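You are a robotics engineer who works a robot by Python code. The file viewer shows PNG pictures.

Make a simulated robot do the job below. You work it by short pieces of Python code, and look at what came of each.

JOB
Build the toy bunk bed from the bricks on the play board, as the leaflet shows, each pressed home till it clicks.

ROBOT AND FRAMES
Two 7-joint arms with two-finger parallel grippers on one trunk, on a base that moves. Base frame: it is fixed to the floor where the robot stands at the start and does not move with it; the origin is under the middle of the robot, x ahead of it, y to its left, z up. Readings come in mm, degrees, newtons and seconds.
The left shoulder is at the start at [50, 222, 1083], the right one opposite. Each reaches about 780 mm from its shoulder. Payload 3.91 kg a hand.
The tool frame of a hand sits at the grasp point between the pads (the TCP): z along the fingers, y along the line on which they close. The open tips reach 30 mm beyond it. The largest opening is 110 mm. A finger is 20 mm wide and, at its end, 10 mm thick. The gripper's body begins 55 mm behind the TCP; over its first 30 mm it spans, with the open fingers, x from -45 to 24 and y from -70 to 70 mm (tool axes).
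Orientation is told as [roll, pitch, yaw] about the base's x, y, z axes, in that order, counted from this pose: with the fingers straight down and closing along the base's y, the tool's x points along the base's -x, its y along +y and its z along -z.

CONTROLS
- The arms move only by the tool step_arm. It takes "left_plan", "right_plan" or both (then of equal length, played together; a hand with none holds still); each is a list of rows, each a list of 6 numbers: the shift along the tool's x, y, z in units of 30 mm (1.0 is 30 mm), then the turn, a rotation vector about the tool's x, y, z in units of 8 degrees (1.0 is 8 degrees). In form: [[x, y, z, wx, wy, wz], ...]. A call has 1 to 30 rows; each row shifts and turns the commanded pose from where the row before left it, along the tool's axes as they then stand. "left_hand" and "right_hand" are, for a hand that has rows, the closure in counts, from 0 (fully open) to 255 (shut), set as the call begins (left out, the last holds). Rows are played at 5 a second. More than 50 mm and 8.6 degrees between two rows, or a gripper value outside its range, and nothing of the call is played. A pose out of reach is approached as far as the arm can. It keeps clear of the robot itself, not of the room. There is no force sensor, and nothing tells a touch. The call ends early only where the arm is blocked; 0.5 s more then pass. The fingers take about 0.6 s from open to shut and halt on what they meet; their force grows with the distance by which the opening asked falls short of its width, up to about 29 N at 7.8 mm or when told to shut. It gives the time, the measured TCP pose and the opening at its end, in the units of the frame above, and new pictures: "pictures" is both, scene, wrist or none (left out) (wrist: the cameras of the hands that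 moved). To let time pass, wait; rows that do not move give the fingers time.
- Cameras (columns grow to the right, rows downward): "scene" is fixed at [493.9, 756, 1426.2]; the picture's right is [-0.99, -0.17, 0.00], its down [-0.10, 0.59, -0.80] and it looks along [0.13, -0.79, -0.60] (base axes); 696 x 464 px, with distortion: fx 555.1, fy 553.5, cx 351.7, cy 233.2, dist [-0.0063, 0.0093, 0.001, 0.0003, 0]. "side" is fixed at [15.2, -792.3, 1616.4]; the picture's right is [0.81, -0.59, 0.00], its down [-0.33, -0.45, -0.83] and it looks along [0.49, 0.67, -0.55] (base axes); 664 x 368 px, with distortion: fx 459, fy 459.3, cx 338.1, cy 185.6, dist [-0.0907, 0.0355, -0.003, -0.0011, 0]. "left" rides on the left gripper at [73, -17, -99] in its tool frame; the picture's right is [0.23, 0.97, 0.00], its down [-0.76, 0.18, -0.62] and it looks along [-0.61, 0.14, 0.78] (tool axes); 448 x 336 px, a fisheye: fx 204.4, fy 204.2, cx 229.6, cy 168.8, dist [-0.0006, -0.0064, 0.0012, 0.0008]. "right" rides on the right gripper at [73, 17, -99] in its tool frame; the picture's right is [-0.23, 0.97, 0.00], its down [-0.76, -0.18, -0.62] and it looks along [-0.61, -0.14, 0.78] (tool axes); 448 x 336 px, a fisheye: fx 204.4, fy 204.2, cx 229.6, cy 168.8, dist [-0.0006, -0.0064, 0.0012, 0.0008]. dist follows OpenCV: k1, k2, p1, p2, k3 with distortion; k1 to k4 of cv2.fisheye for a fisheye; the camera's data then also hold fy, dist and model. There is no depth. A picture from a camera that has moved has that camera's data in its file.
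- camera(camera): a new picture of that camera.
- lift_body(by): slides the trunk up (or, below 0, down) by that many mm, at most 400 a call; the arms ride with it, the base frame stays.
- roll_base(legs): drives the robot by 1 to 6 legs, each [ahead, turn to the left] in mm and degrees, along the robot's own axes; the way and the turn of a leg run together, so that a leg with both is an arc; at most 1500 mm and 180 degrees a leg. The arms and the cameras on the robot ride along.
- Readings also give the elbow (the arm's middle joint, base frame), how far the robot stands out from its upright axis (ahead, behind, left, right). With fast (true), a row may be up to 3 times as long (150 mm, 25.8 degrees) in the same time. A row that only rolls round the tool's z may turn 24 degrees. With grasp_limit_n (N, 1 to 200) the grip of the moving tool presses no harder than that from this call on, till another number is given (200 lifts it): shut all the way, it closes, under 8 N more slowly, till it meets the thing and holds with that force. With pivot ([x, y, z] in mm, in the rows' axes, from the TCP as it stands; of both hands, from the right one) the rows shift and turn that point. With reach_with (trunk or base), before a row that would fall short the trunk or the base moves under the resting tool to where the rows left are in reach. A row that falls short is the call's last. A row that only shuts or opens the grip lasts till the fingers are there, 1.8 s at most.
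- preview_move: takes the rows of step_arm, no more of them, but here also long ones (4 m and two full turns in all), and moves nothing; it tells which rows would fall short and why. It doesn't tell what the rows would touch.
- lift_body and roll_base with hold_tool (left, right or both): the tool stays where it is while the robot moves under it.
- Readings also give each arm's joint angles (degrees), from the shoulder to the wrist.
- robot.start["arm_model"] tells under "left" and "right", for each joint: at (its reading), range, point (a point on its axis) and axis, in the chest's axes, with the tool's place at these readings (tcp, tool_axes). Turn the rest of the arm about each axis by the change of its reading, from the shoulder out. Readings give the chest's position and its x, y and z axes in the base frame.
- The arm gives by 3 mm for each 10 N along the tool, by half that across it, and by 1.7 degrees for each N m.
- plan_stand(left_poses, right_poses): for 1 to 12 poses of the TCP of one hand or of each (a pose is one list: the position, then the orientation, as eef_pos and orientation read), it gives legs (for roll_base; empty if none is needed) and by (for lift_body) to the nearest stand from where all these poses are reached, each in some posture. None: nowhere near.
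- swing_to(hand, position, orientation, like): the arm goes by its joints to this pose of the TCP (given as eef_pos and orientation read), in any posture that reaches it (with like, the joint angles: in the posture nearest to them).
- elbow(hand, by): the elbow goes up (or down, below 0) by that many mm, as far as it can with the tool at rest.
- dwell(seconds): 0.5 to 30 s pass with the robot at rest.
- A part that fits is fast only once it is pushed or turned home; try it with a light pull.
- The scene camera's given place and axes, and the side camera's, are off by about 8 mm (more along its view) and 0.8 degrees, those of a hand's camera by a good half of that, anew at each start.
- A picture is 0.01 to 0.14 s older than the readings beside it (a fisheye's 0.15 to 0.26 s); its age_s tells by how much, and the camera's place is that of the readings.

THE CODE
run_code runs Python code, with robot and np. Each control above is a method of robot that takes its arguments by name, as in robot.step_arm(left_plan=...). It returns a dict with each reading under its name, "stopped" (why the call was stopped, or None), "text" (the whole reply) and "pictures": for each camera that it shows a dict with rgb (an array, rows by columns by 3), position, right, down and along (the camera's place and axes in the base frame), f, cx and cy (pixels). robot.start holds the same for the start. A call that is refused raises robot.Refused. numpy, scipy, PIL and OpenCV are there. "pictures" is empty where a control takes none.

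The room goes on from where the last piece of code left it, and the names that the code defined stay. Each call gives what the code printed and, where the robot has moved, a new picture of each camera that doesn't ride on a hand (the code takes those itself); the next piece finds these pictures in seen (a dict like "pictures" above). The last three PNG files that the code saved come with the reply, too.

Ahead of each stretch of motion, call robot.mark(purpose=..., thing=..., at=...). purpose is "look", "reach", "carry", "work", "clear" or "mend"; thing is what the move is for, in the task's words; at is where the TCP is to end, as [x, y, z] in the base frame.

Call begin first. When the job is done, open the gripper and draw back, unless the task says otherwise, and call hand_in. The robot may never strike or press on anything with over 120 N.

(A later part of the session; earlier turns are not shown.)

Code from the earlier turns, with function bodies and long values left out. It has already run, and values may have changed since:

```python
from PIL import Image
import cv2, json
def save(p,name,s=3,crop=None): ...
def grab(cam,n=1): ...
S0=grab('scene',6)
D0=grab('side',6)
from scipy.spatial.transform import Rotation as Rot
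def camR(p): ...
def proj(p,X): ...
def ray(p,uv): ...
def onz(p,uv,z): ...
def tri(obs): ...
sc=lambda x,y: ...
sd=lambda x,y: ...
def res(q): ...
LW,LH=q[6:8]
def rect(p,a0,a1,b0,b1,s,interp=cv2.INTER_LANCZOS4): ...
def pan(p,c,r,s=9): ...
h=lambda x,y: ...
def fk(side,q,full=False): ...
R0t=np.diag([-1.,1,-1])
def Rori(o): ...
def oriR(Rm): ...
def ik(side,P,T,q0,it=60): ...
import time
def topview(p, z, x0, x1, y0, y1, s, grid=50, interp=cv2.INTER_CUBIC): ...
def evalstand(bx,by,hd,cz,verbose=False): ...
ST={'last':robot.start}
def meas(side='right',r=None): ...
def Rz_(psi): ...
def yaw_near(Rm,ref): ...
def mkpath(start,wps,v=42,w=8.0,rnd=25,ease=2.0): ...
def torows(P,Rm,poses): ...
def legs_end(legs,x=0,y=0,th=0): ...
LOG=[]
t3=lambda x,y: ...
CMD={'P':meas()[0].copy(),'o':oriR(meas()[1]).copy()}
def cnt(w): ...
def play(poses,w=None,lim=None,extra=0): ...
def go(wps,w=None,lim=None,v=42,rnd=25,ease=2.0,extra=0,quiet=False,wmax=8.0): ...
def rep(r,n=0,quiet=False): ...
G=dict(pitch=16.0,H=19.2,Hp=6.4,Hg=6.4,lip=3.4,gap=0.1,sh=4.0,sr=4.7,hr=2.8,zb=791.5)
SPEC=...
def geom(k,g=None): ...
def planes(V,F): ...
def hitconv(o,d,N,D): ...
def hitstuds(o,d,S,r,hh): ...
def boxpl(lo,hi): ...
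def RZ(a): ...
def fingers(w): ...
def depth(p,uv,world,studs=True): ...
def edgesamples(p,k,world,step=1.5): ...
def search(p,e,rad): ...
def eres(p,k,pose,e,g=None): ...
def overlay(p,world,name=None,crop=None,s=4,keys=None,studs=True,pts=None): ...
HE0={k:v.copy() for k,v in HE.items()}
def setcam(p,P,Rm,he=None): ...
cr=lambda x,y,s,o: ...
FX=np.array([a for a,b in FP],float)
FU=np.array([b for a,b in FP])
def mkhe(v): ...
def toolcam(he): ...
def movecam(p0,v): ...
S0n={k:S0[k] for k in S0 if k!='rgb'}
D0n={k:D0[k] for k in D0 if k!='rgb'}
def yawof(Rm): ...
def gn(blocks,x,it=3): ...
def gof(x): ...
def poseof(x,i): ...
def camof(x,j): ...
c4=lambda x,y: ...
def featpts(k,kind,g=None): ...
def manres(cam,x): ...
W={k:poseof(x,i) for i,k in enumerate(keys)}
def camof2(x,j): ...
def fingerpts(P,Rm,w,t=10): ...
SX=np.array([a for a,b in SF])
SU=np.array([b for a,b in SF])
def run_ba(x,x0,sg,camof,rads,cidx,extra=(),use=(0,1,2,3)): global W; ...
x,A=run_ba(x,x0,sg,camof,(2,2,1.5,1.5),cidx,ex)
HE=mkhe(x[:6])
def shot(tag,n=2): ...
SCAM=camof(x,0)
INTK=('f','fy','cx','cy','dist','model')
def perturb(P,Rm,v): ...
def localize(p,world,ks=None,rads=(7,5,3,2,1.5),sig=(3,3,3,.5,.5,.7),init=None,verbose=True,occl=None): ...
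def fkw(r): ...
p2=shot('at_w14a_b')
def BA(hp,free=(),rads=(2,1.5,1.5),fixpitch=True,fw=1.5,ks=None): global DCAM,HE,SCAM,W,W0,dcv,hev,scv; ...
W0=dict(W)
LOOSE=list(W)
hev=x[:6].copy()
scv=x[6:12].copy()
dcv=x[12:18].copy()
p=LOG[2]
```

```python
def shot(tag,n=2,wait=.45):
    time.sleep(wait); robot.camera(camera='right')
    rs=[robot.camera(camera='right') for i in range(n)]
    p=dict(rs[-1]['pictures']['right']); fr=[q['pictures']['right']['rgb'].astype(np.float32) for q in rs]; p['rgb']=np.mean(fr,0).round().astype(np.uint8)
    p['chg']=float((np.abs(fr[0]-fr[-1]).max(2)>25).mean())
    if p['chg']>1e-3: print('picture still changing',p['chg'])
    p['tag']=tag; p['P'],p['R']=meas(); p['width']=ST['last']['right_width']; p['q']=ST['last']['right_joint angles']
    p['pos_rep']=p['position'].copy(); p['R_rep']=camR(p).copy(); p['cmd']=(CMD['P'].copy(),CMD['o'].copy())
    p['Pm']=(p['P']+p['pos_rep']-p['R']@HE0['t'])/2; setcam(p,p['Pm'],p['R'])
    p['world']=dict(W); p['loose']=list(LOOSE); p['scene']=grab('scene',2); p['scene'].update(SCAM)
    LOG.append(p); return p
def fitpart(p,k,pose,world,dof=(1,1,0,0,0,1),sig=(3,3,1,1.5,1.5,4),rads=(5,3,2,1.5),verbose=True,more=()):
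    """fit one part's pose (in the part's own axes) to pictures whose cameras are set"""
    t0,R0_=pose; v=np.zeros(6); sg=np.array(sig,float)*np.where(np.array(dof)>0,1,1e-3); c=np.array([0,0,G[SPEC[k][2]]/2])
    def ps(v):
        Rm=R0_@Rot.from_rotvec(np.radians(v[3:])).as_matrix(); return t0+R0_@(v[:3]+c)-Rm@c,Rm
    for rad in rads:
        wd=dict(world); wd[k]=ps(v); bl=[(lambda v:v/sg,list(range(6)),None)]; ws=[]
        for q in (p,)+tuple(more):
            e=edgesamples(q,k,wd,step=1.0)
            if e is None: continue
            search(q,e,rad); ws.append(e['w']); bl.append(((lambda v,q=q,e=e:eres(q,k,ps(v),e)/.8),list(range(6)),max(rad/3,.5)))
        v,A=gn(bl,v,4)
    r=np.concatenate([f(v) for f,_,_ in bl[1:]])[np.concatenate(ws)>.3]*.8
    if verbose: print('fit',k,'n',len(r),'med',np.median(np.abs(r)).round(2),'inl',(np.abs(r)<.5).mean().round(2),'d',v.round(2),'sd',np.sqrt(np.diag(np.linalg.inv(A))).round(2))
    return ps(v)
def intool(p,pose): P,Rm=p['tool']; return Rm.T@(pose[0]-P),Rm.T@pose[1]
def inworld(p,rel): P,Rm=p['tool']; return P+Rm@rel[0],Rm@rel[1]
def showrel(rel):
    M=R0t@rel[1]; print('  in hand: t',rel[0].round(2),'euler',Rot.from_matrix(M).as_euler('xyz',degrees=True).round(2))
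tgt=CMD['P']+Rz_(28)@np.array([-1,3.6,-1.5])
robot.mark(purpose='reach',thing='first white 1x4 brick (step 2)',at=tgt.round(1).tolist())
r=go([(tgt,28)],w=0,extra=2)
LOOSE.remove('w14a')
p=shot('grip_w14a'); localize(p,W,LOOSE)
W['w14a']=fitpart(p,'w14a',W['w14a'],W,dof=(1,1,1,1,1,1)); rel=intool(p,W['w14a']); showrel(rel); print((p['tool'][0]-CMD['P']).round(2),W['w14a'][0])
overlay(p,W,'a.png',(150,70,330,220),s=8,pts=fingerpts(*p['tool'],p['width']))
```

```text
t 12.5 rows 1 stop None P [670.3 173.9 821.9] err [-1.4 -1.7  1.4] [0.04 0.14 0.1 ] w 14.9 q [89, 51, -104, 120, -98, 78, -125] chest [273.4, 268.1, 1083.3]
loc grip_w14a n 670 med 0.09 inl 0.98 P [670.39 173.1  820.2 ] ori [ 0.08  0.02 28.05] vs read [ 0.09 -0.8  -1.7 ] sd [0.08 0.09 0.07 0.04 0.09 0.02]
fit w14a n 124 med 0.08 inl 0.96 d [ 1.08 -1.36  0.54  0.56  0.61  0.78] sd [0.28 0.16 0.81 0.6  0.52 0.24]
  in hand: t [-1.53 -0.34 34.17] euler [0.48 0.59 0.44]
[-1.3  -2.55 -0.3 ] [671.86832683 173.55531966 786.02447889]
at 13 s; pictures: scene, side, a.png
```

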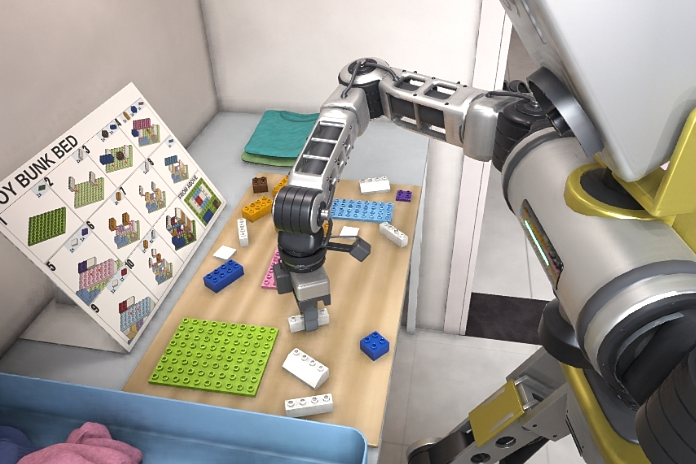

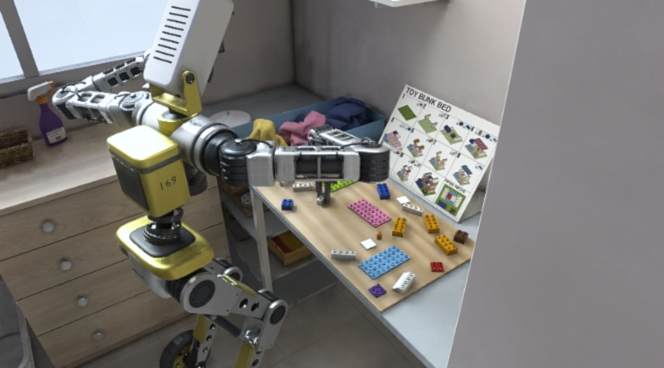

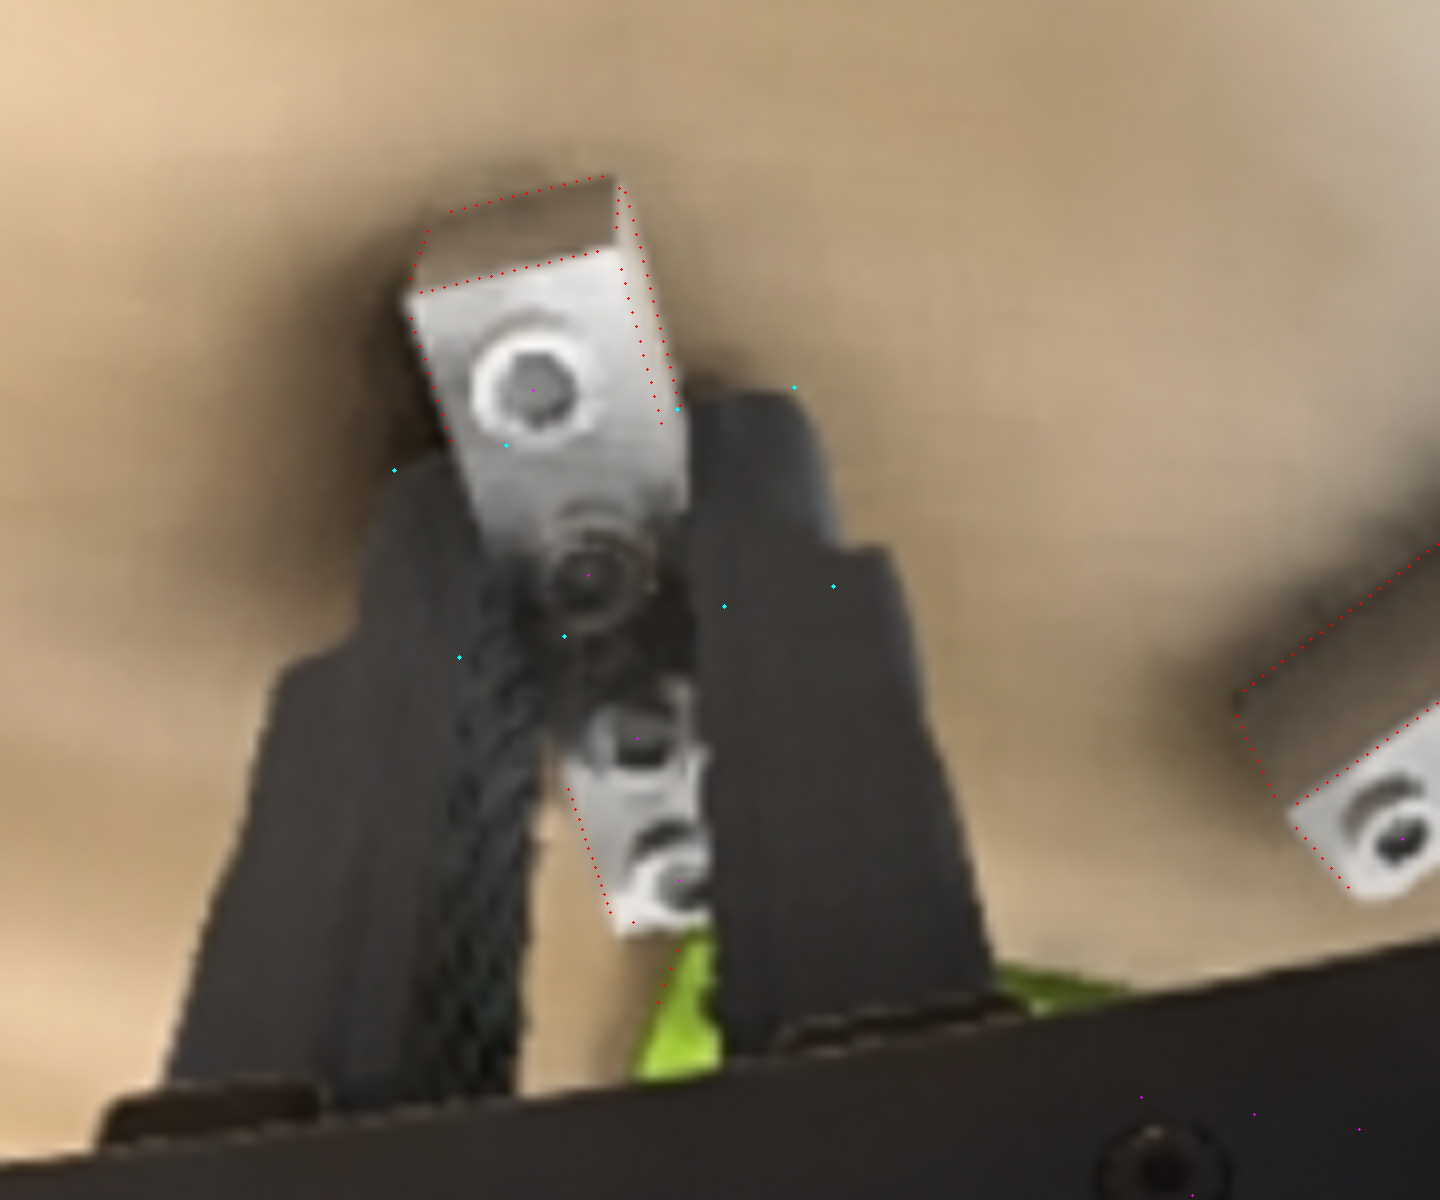

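```python
H_,Hp_=18.0,6.0
# model: (col0,col1,row0,row1,z0,height); rows from the back
z1=H_; z2=z1+Hp_; z3=z2+H_; z4=z3+H_; z5=z4+Hp_
MOD={'L1':(1,2,1,5,0,H_),'L2':(8,9,1,5,0,H_),'blue24':(1,5,6,8,0,H_),'brown':(7,9,6,8,0,H_),'lamp':(8,9,7,8,z1,H_),'blue22':(1,3,6,8,z1,H_),'pink':(1,9,1,5,z1,Hp_),
'purple':(3,5,2,4,z2,Hp_),'t1':(5,7,2,4,z2,Hp_),'o1':(1,3,1,5,z2,H_),'o2':(7,9,1,5,z2,H_),'P1':(1,2,1,5,z3,H_),'P2':(8,9,1,5,z3,H_),'lblue':(1,9,1,5,z4,Hp_),
'red':(3,5,2,4,z5,Hp_),'t2':(5,7,2,4,z5,Hp_),'o3':(7,9,1,5,z5,H_),'s1':(2,3,1,5,z5,H_),'s2':(7,8,1,5,z5+H_,H_)}
big=rect(S0,-5,LW+5,-5,LH+5,4)
def panel(corners,names,crop,s=3.2,zk=1.0):
    # corners: left(0,8) front(10,8) right(10,0) of the plate's top in the 4 px/mm picture
    l,f,r_=map(np.array,corners); eu=(f-l)/10; ev=(f-r_)/8; o=l-8*ev
    # orthographic: |row1|=|row2| gives the vertical scale
    sx=np.hypot(eu[0],ev[0]); ez=np.array([0,-np.sqrt(max(sx**2-eu[1]**2-ev[1]**2,1))])/16*zk
    im=cv2.resize(big[crop[1]:crop[3],crop[0]:crop[2]],None,fx=s,fy=s,interpolation=cv2.INTER_CUBIC).copy()
    pt=lambda u,v,z:tuple(((o+u*eu+v*ev+z*ez-crop[:2])*s).round().astype(int).tolist())
    for n in names:
        a,b,c,d,z,hh=MOD[n]; t=z+hh
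        for A_,B_ in [((a,c,t),(b,c,t)),((b,c,t),(b,d,t)),((b,d,t),(a,d,t)),((a,d,t),(a,c,t)),((a,d,t),(a,d,z)),((b,d,t),(b,d,z)),((b,c,t),(b,c,z)),((a,d,z),(b,d,z)),((b,d,z),(b,c,z))]:
            cv2.line(im,pt(*A_),pt(*B_),(255,0,255),1,cv2.LINE_AA)
    return im
a=panel([(866,362),(1097,447),(1235,345)],['L1','L2'],(855,225,1245,470),2.3)
b=panel([(1284,386),(1500,462),(1628,371)],['L1','L2','blue24','brown'],(1265,225,1655,470),2.3)
c=panel([(1316,740),(1494,805),(1593,735)],['P1','P2','blue22','lamp','o2'],(1265,570,1655,815),2.3)
d=panel([(494,738),(688,810),(802,726)],['purple','t1','blue22','lamp','pink'],(460,570,850,815),2.3)
Image.fromarray(np.vstack([np.hstack([a,b]),np.hstack([c,d])])).save('a.png')
Image.fromarray(panel([(865,1055),(1098,1143),(1232,1044)],['P1','P2','blue22','lamp','o3','s1','s2','L2','red','t2','purple'],(855,840,1245,1160),3.5)).save('b.png')
```

```text
at 13 s; pictures: a.png, b.png
```

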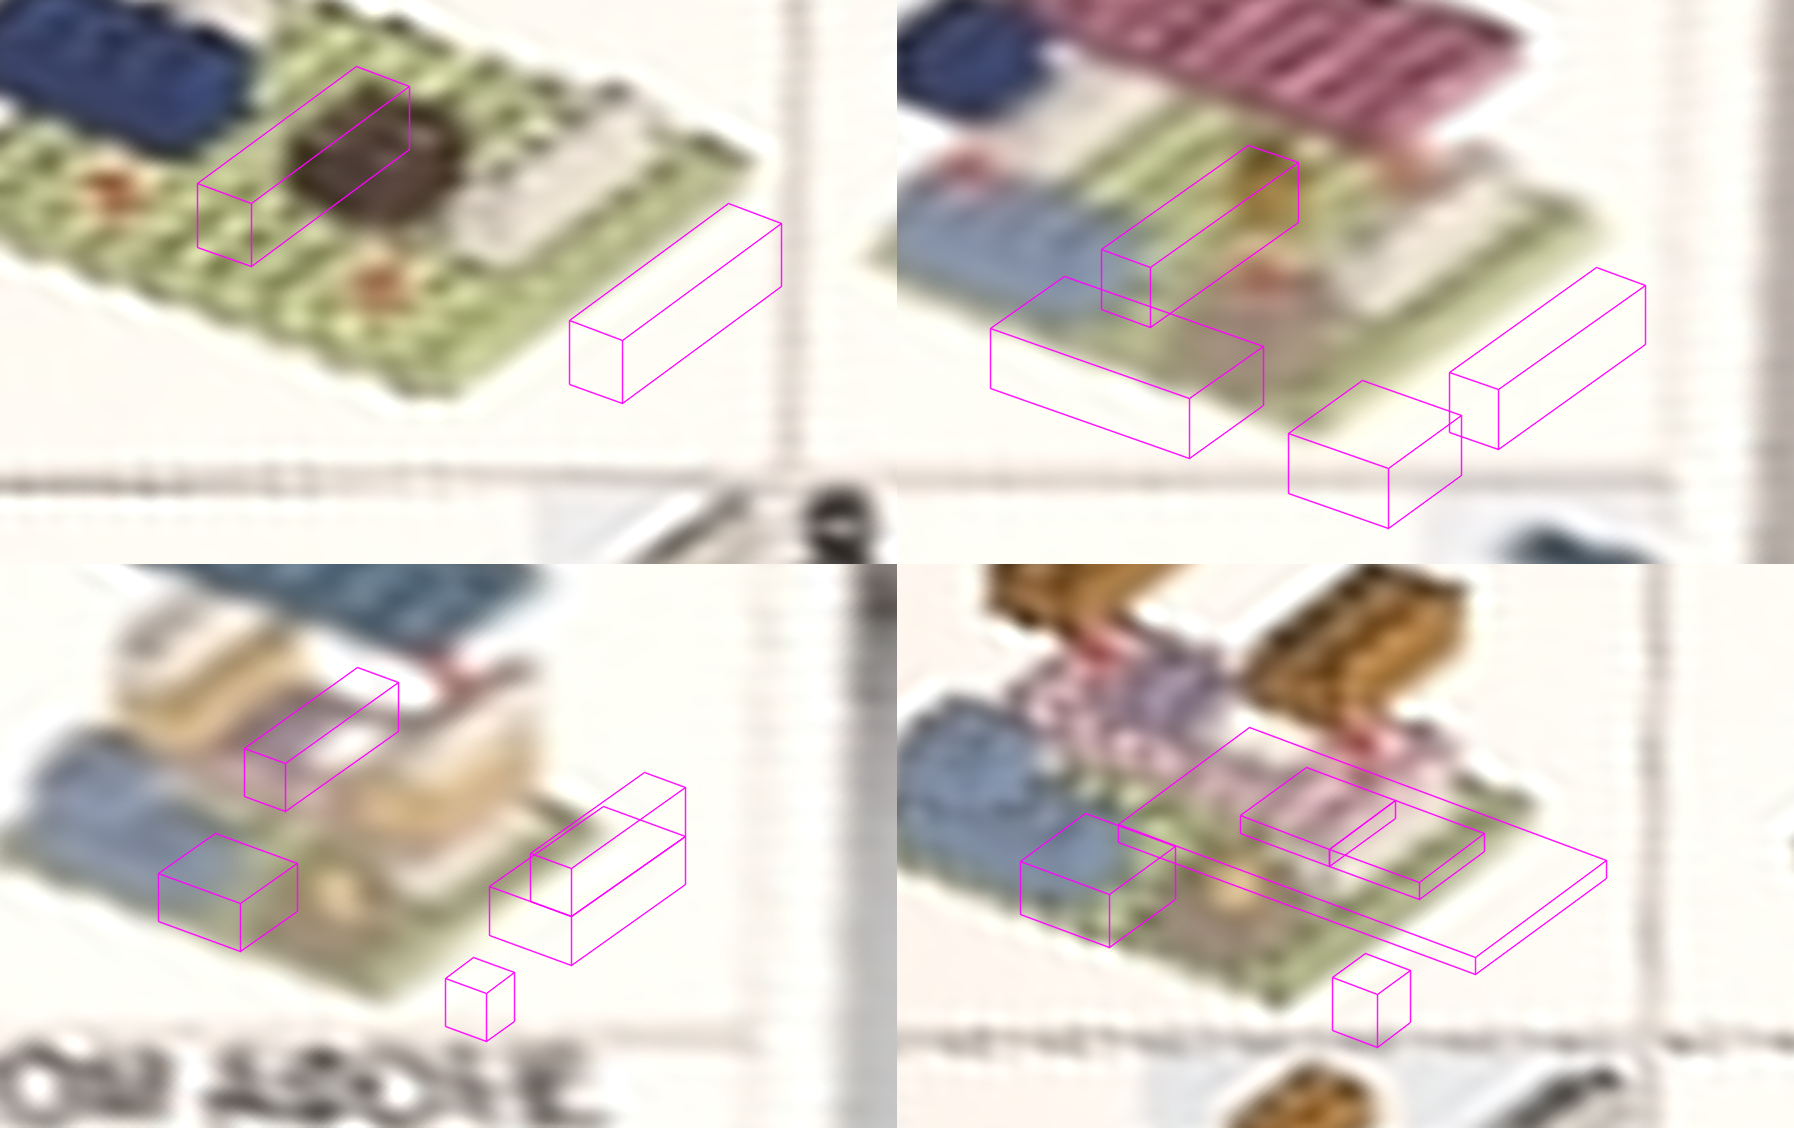

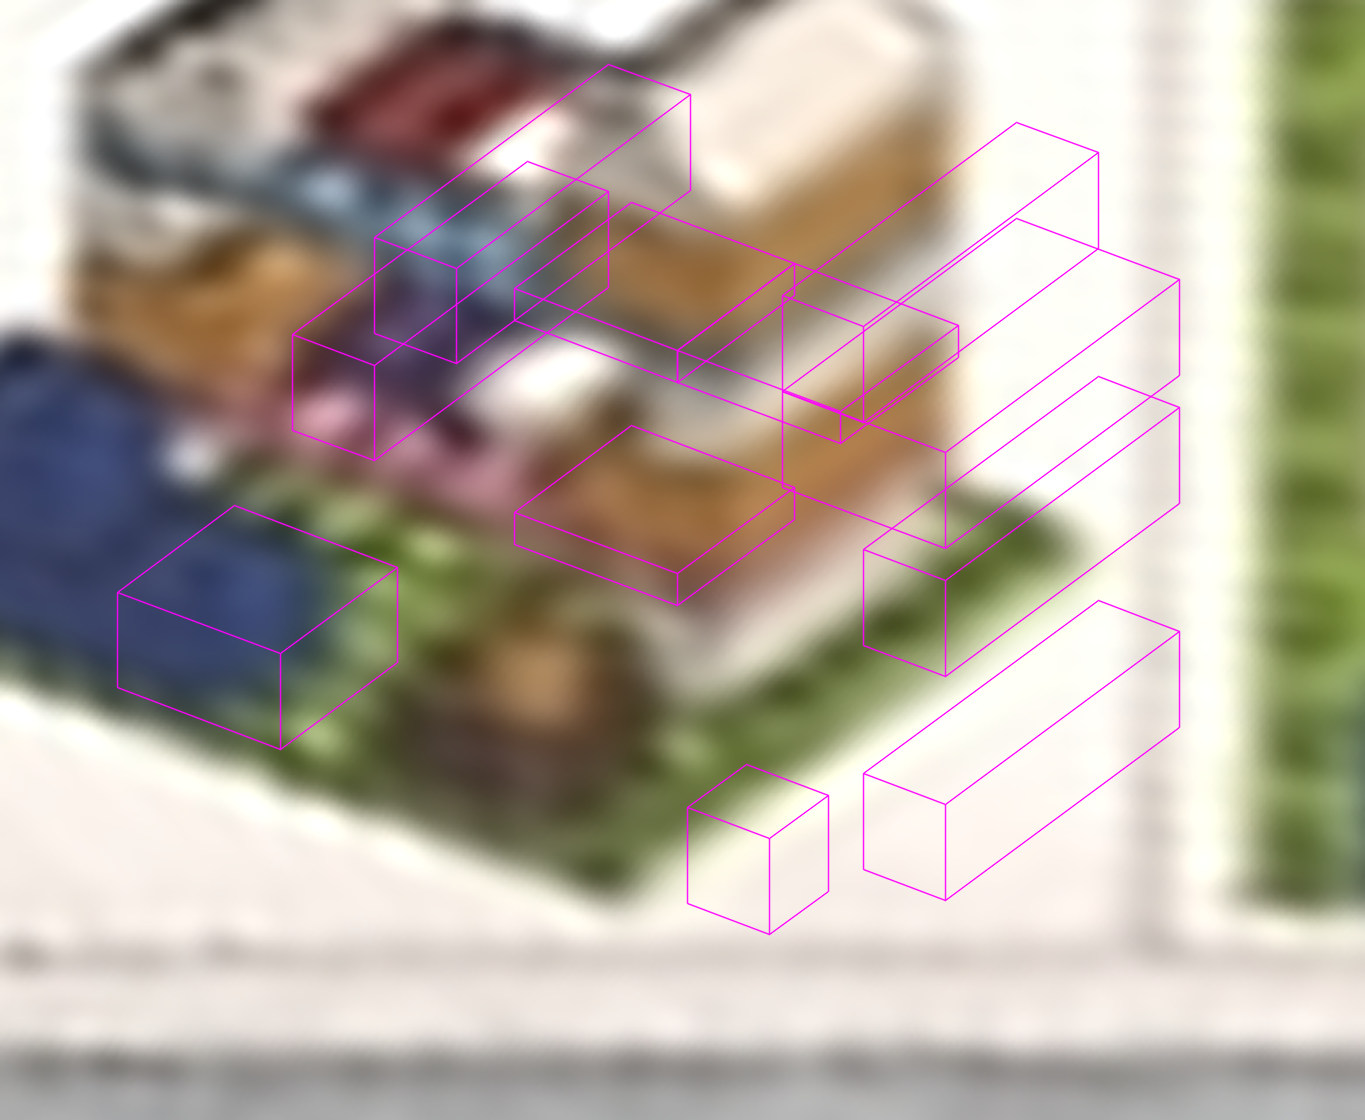

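```python
big=rect(dict(S0n,rgb=S0['rgb']),-5,LW+5,-5,LH+5,4)
a=panel([(866,362),(1097,447),(1235,345)],['L1','L2'],(855,225,1245,470),2.3)
b=panel([(1284,386),(1500,462),(1628,371)],['L1','L2','blue24','brown'],(1265,225,1655,470),2.3)
c=panel([(1316,740),(1494,805),(1593,735)],['P1','P2','blue22','lamp','o2'],(1265,570,1655,815),2.3)
d=panel([(494,738),(688,810),(802,726)],['purple','t1','blue22','lamp','pink'],(460,570,850,815),2.3)
Image.fromarray(np.vstack([np.hstack([a,b]),np.hstack([c,d])])).save('a.png')
Image.fromarray(panel([(865,1055),(1098,1143),(1232,1044)],['P1','P2','blue22','lamp','o3','s1','s2','L2','red','t2','purple'],(855,840,1245,1160),3.5)).save('b.png')
```

```text
at 13 s; pictures: a.png, b.png
```

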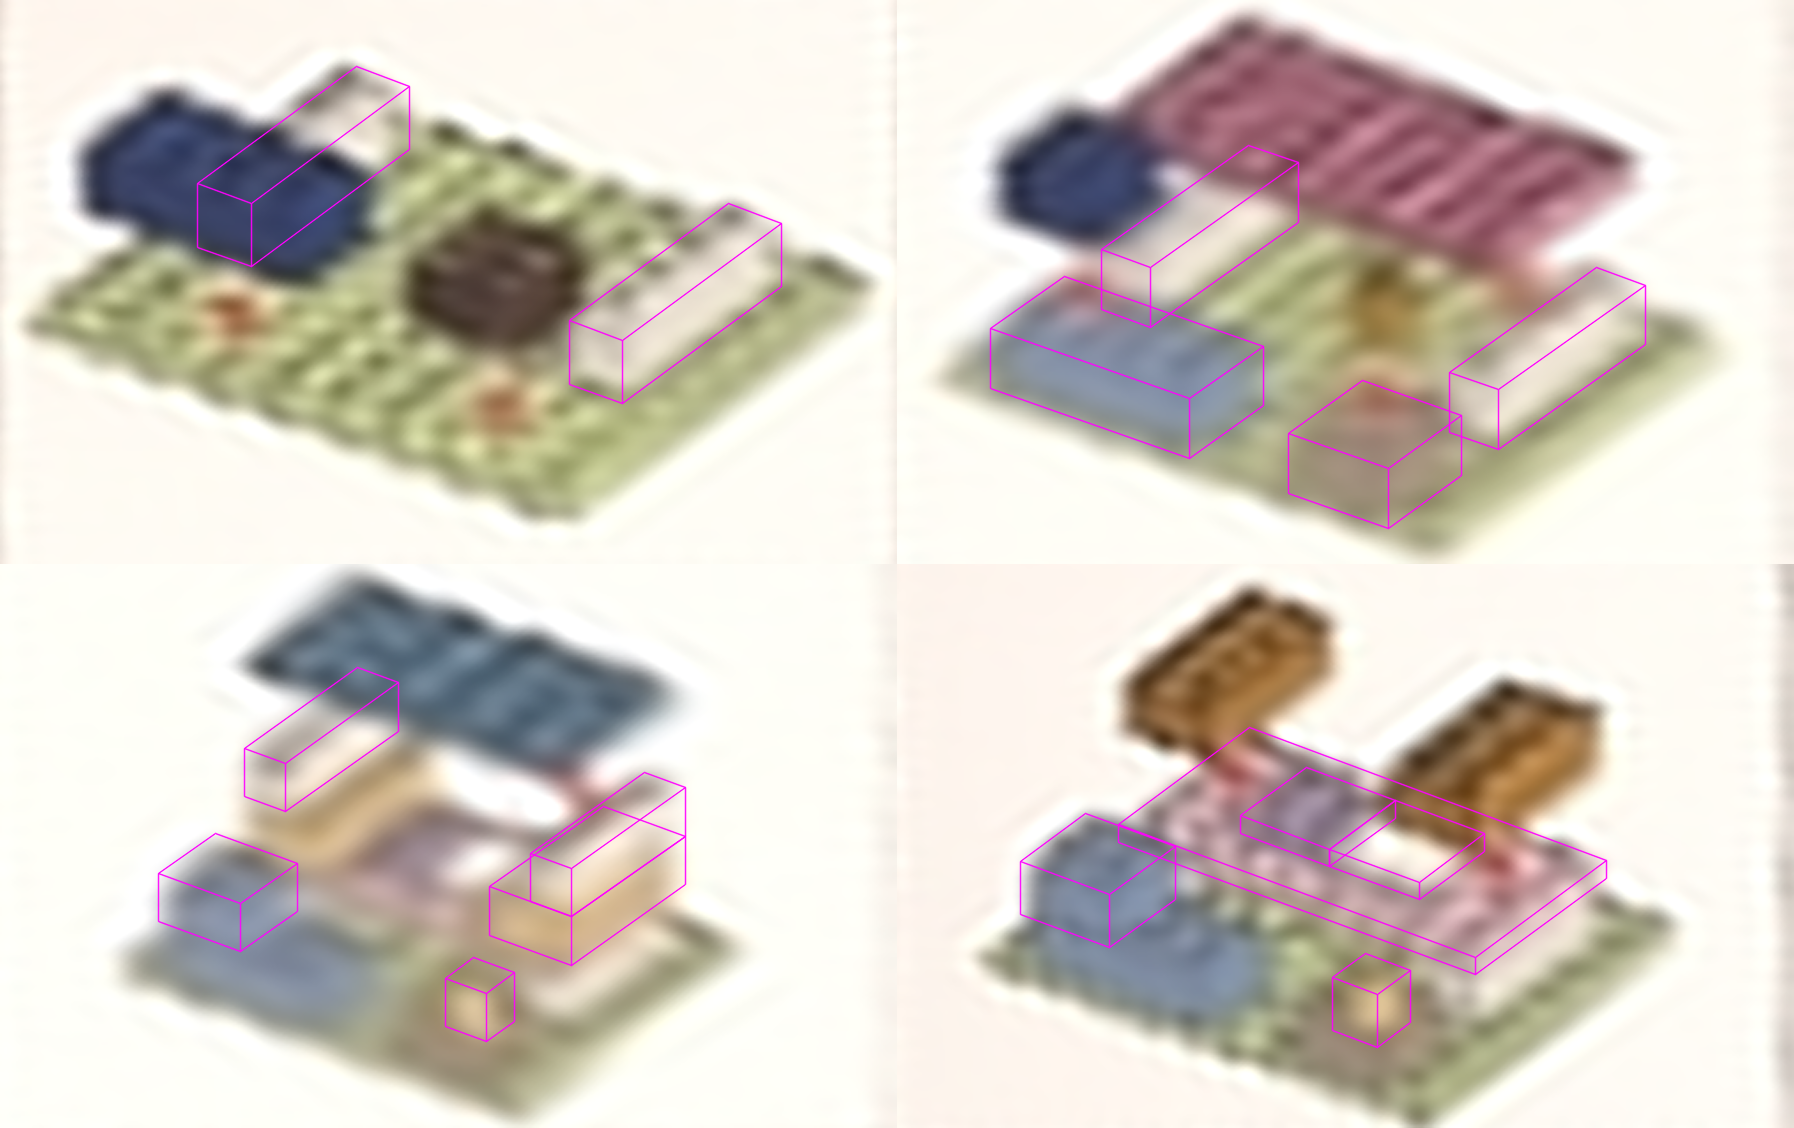

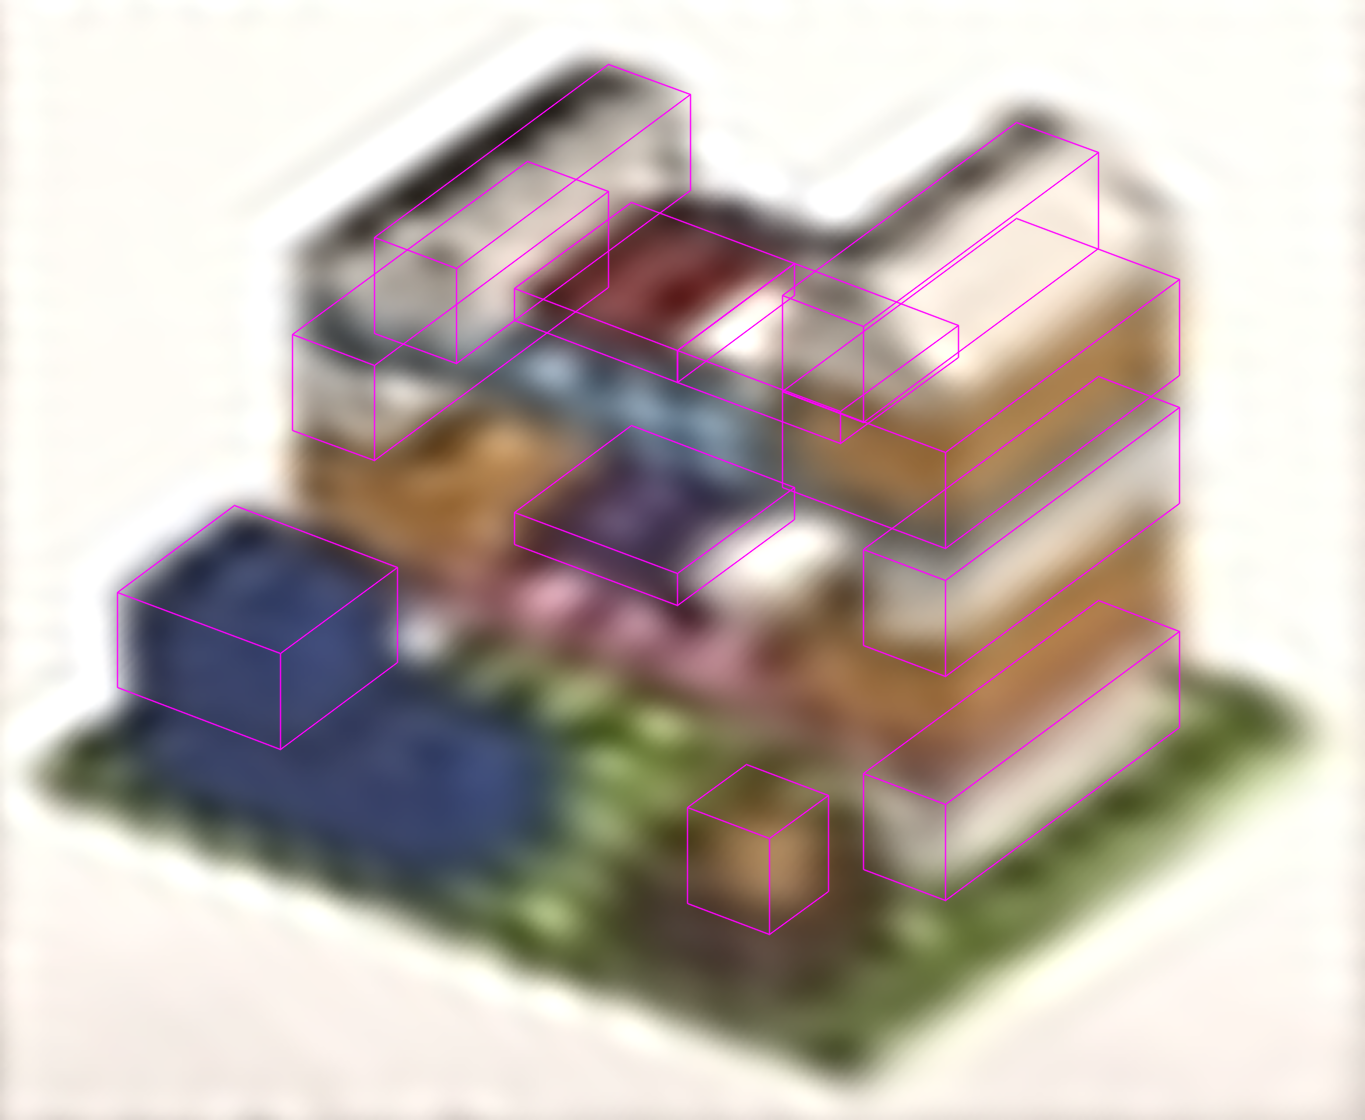

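```python
def studov(p,k,crop,s=16,sh=4.0,sr=4.8,hr=3.0):
    im=cv2.resize(p['rgb'][crop[1]:crop[3],crop[0]:crop[2]],None,fx=s,fy=s,interpolation=cv2.INTER_CUBIC).copy()
    t,Rm=W[k]; an=np.linspace(0,2*np.pi,28,endpoint=False); C=np.c_[np.cos(an),np.sin(an),0*an]
    for S in geom(k)[2]:
        for r_,z,c in ((sr,0,(255,0,0)),(sr,sh,(0,255,0)),(hr,sh,(0,255,255))):
            for u in (proj(p,(S+C*r_+[0,0,z])@Rm.T+t)-crop[:2]+.5)*s-.5: cv2.circle(im,(int(round(u[0])),int(round(u[1]))),1,c,-1)
    return im
a=studov(p,'slopeA',(305,115,395,190),12); b=studov(p,'pink',(75,140,140,215),12)
Image.fromarray(np.hstack([a,b])).save('a.png')
```

```text
at 13 s; pictures: a.png
```

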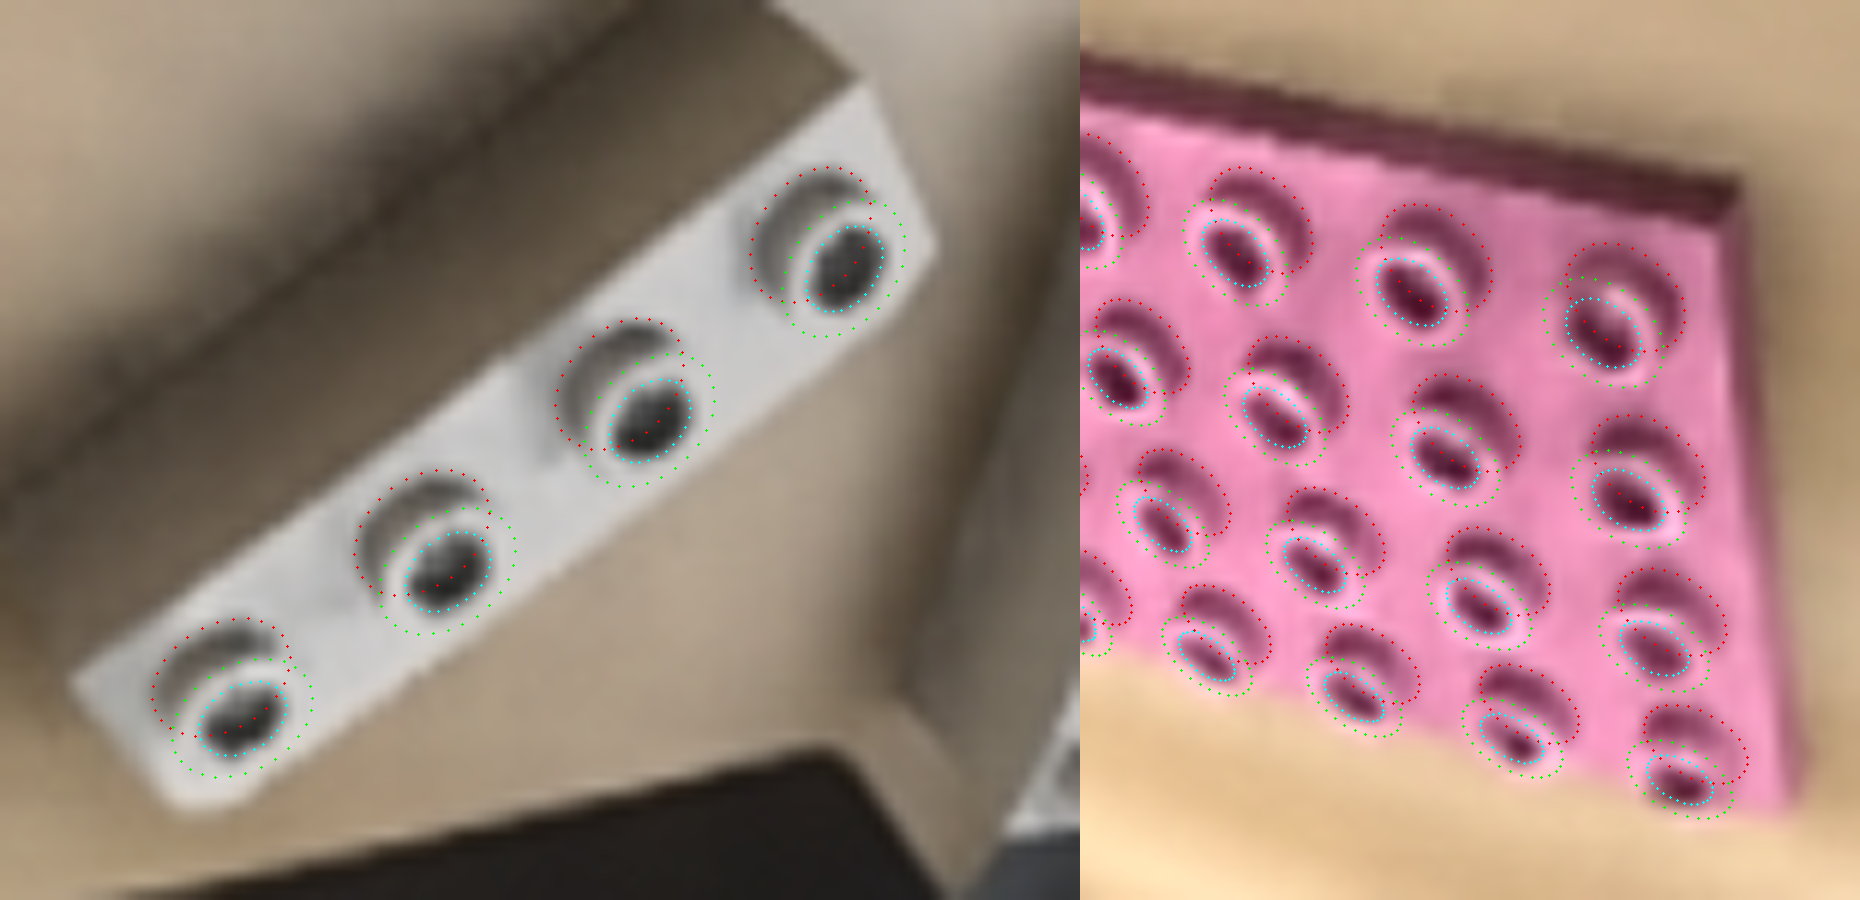

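```python
G['sh']=4.2
# place of each part: centre (col,row), level (bricks, plates), yaw in the green plate's axes
PLAN={'w14a':(1,2.5,0,0,90),'w14b':(8,2.5,0,0,90),'blue24':(2.5,6.5,0,0,0),'brown':(7.5,6.5,0,0,0),'lamp':(8,7,1,0,0),'blue22':(1.5,6.5,1,0,0),'pink':(4.5,2.5,1,0,0),
'purple':(3.5,2.5,1,1,0),'tileA':(5.5,2.5,1,1,0),'or1':(1.5,2.5,1,1,90),'or2':(7.5,2.5,1,1,90),'w14c':(1,2.5,2,1,90),'w14d':(8,2.5,2,1,90),'lblue':(4.5,2.5,3,1,0),
'red':(3.5,2.5,3,2,0),'tileB':(5.5,2.5,3,2,0),'or3':(7.5,2.5,3,2,90),'slopeA':(1.5,2.5,3,2,-90),'slopeB':(7.5,2.5,4,2,90)}
def slot(k,gp=None):
    c,r_,nb,npl,a=PLAN[k]; t,Rm=gp or W['green']
    return t+Rm@np.array([(4.5-c)*16,(r_-3.5)*16,G['Hg']+nb*G['H']+npl*G['Hp']]),Rm@RZ(a)
def symm(k): nx,ny,_,kind=SPEC[k]; return 360 if kind=='slope' else (90 if nx==ny else 180)
def toolfor(k,rel,psi,dz=0,target=None,level=True):
    """tool pose that puts the held part on its slot, tool yaw near psi"""
    t,Rm=target or slot(k); best=None
    for a in range(0,360,symm(k)):
        Rt=Rm@RZ(a)@rel[1].T; y=yaw_near(Rt,psi)
        if best is None or abs(y-psi)<abs(best[1]-psi): best=(Rt,y)
    Rt,y=best; o=oriR(Rt); o[2]=y
    if not level: o[:2]=0; Rt=Rori(o)
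    if SPEC[k][3]=='round': o=np.array([0,0,psi],float); Rt=Rori(o)
    return t+[0,0,dz]-Rt@rel[0],o
robot.mark(purpose='mend',thing='first white 1x4 brick: grip 3 mm higher to clear the studs',at=(CMD['P']+[0,0,3]).round(1).tolist())
go([(CMD['P'],28)],w=22,quiet=True); go([(CMD['P']+[0,0,3],28)],quiet=True); go([(CMD['P'],28)],w=0,extra=2)
p=shot('grip_w14a2',wait=0); localize(p,W,LOOSE)
W['w14a']=fitpart(p,'w14a',(np.r_[W['w14a'][0][:2],G['zb']],RZ(yawof(W['w14a'][1]))),W); rel=intool(p,W['w14a']); showrel(rel); print((p['tool'][0]-CMD['P']).round(2))
OFF=p['tool'][0]-CMD['P']
Pt,o=toolfor('w14a',rel,-90,dz=12,level=False); print(Pt,o)
robot.mark(purpose='carry',thing='first white 1x4 brick (step 2)',at=Pt.round(1).tolist())
c=CMD['P'].copy(); Pt=Pt-OFF
r=go([(c+[0,0,35],26),(np.r_[Pt[:2],865],o[2]+2),(Pt,o)],extra=2,rnd=18)
p=shot('hover_w14a',wait=0); del W['w14a']; localize(p,W,LOOSE,occl={'w14a':rel}); print((p['tool'][0]-CMD['P']).round(2))
W['w14a']=inworld(p,rel); overlay(p,W,'a.png',(0,0,448,230),s=4)
```

```text
t 14.6 rows 1 stop None P [671.2 174.4 824.4] err [-0.5 -1.2  0.9] [0.04 0.14 0.1 ] w 14.5 q [89, 50, -104, 120, -97, 78, -125] chest [273.4, 268.1, 1083.3]
loc grip_w14a2 n 647 med 0.09 inl 0.97 P [670.16 173.69 822.79] ori [ 0.1  -0.01 28.05] vs read [-1.04 -0.71 -1.61] sd [0.08 0.09 0.07 0.04 0.1  0.02]
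fit w14a n 116 med 0.16 inl 0.93 d [ 0.23  0.6   0.    0.    0.   -0.59] sd [0.09 0.09 0.   0.   0.   0.21]
  in hand: t [-1.66 -0.38 37.31] euler [-0.1   0.01 -0.16]
[-1.53 -1.96 -0.71]
[851.03184196 244.05735607 840.70939447] [  0.           0.         -89.39395029]
t 18.7 rows 18 stop None P [852.3 244.9 841.6] err [-0.3 -1.1  0.2] [-0.1   0.1  -0.11] w 14.5 q [88, 23, -99, 64, -87, 81, -37] chest [271.5, 268.0, 1083.6]
loc hover_w14a n 450 med 0.12 inl 0.95 P [851.72 245.27 840.53] ori [ -0.1   -0.28 -89.44] vs read [-0.58  0.37 -1.07] sd [0.13 0.16 0.36 0.14 0.11 0.04]
[-0.85 -0.74 -0.88]
at 19 s; pictures: scene, side, a.png
```

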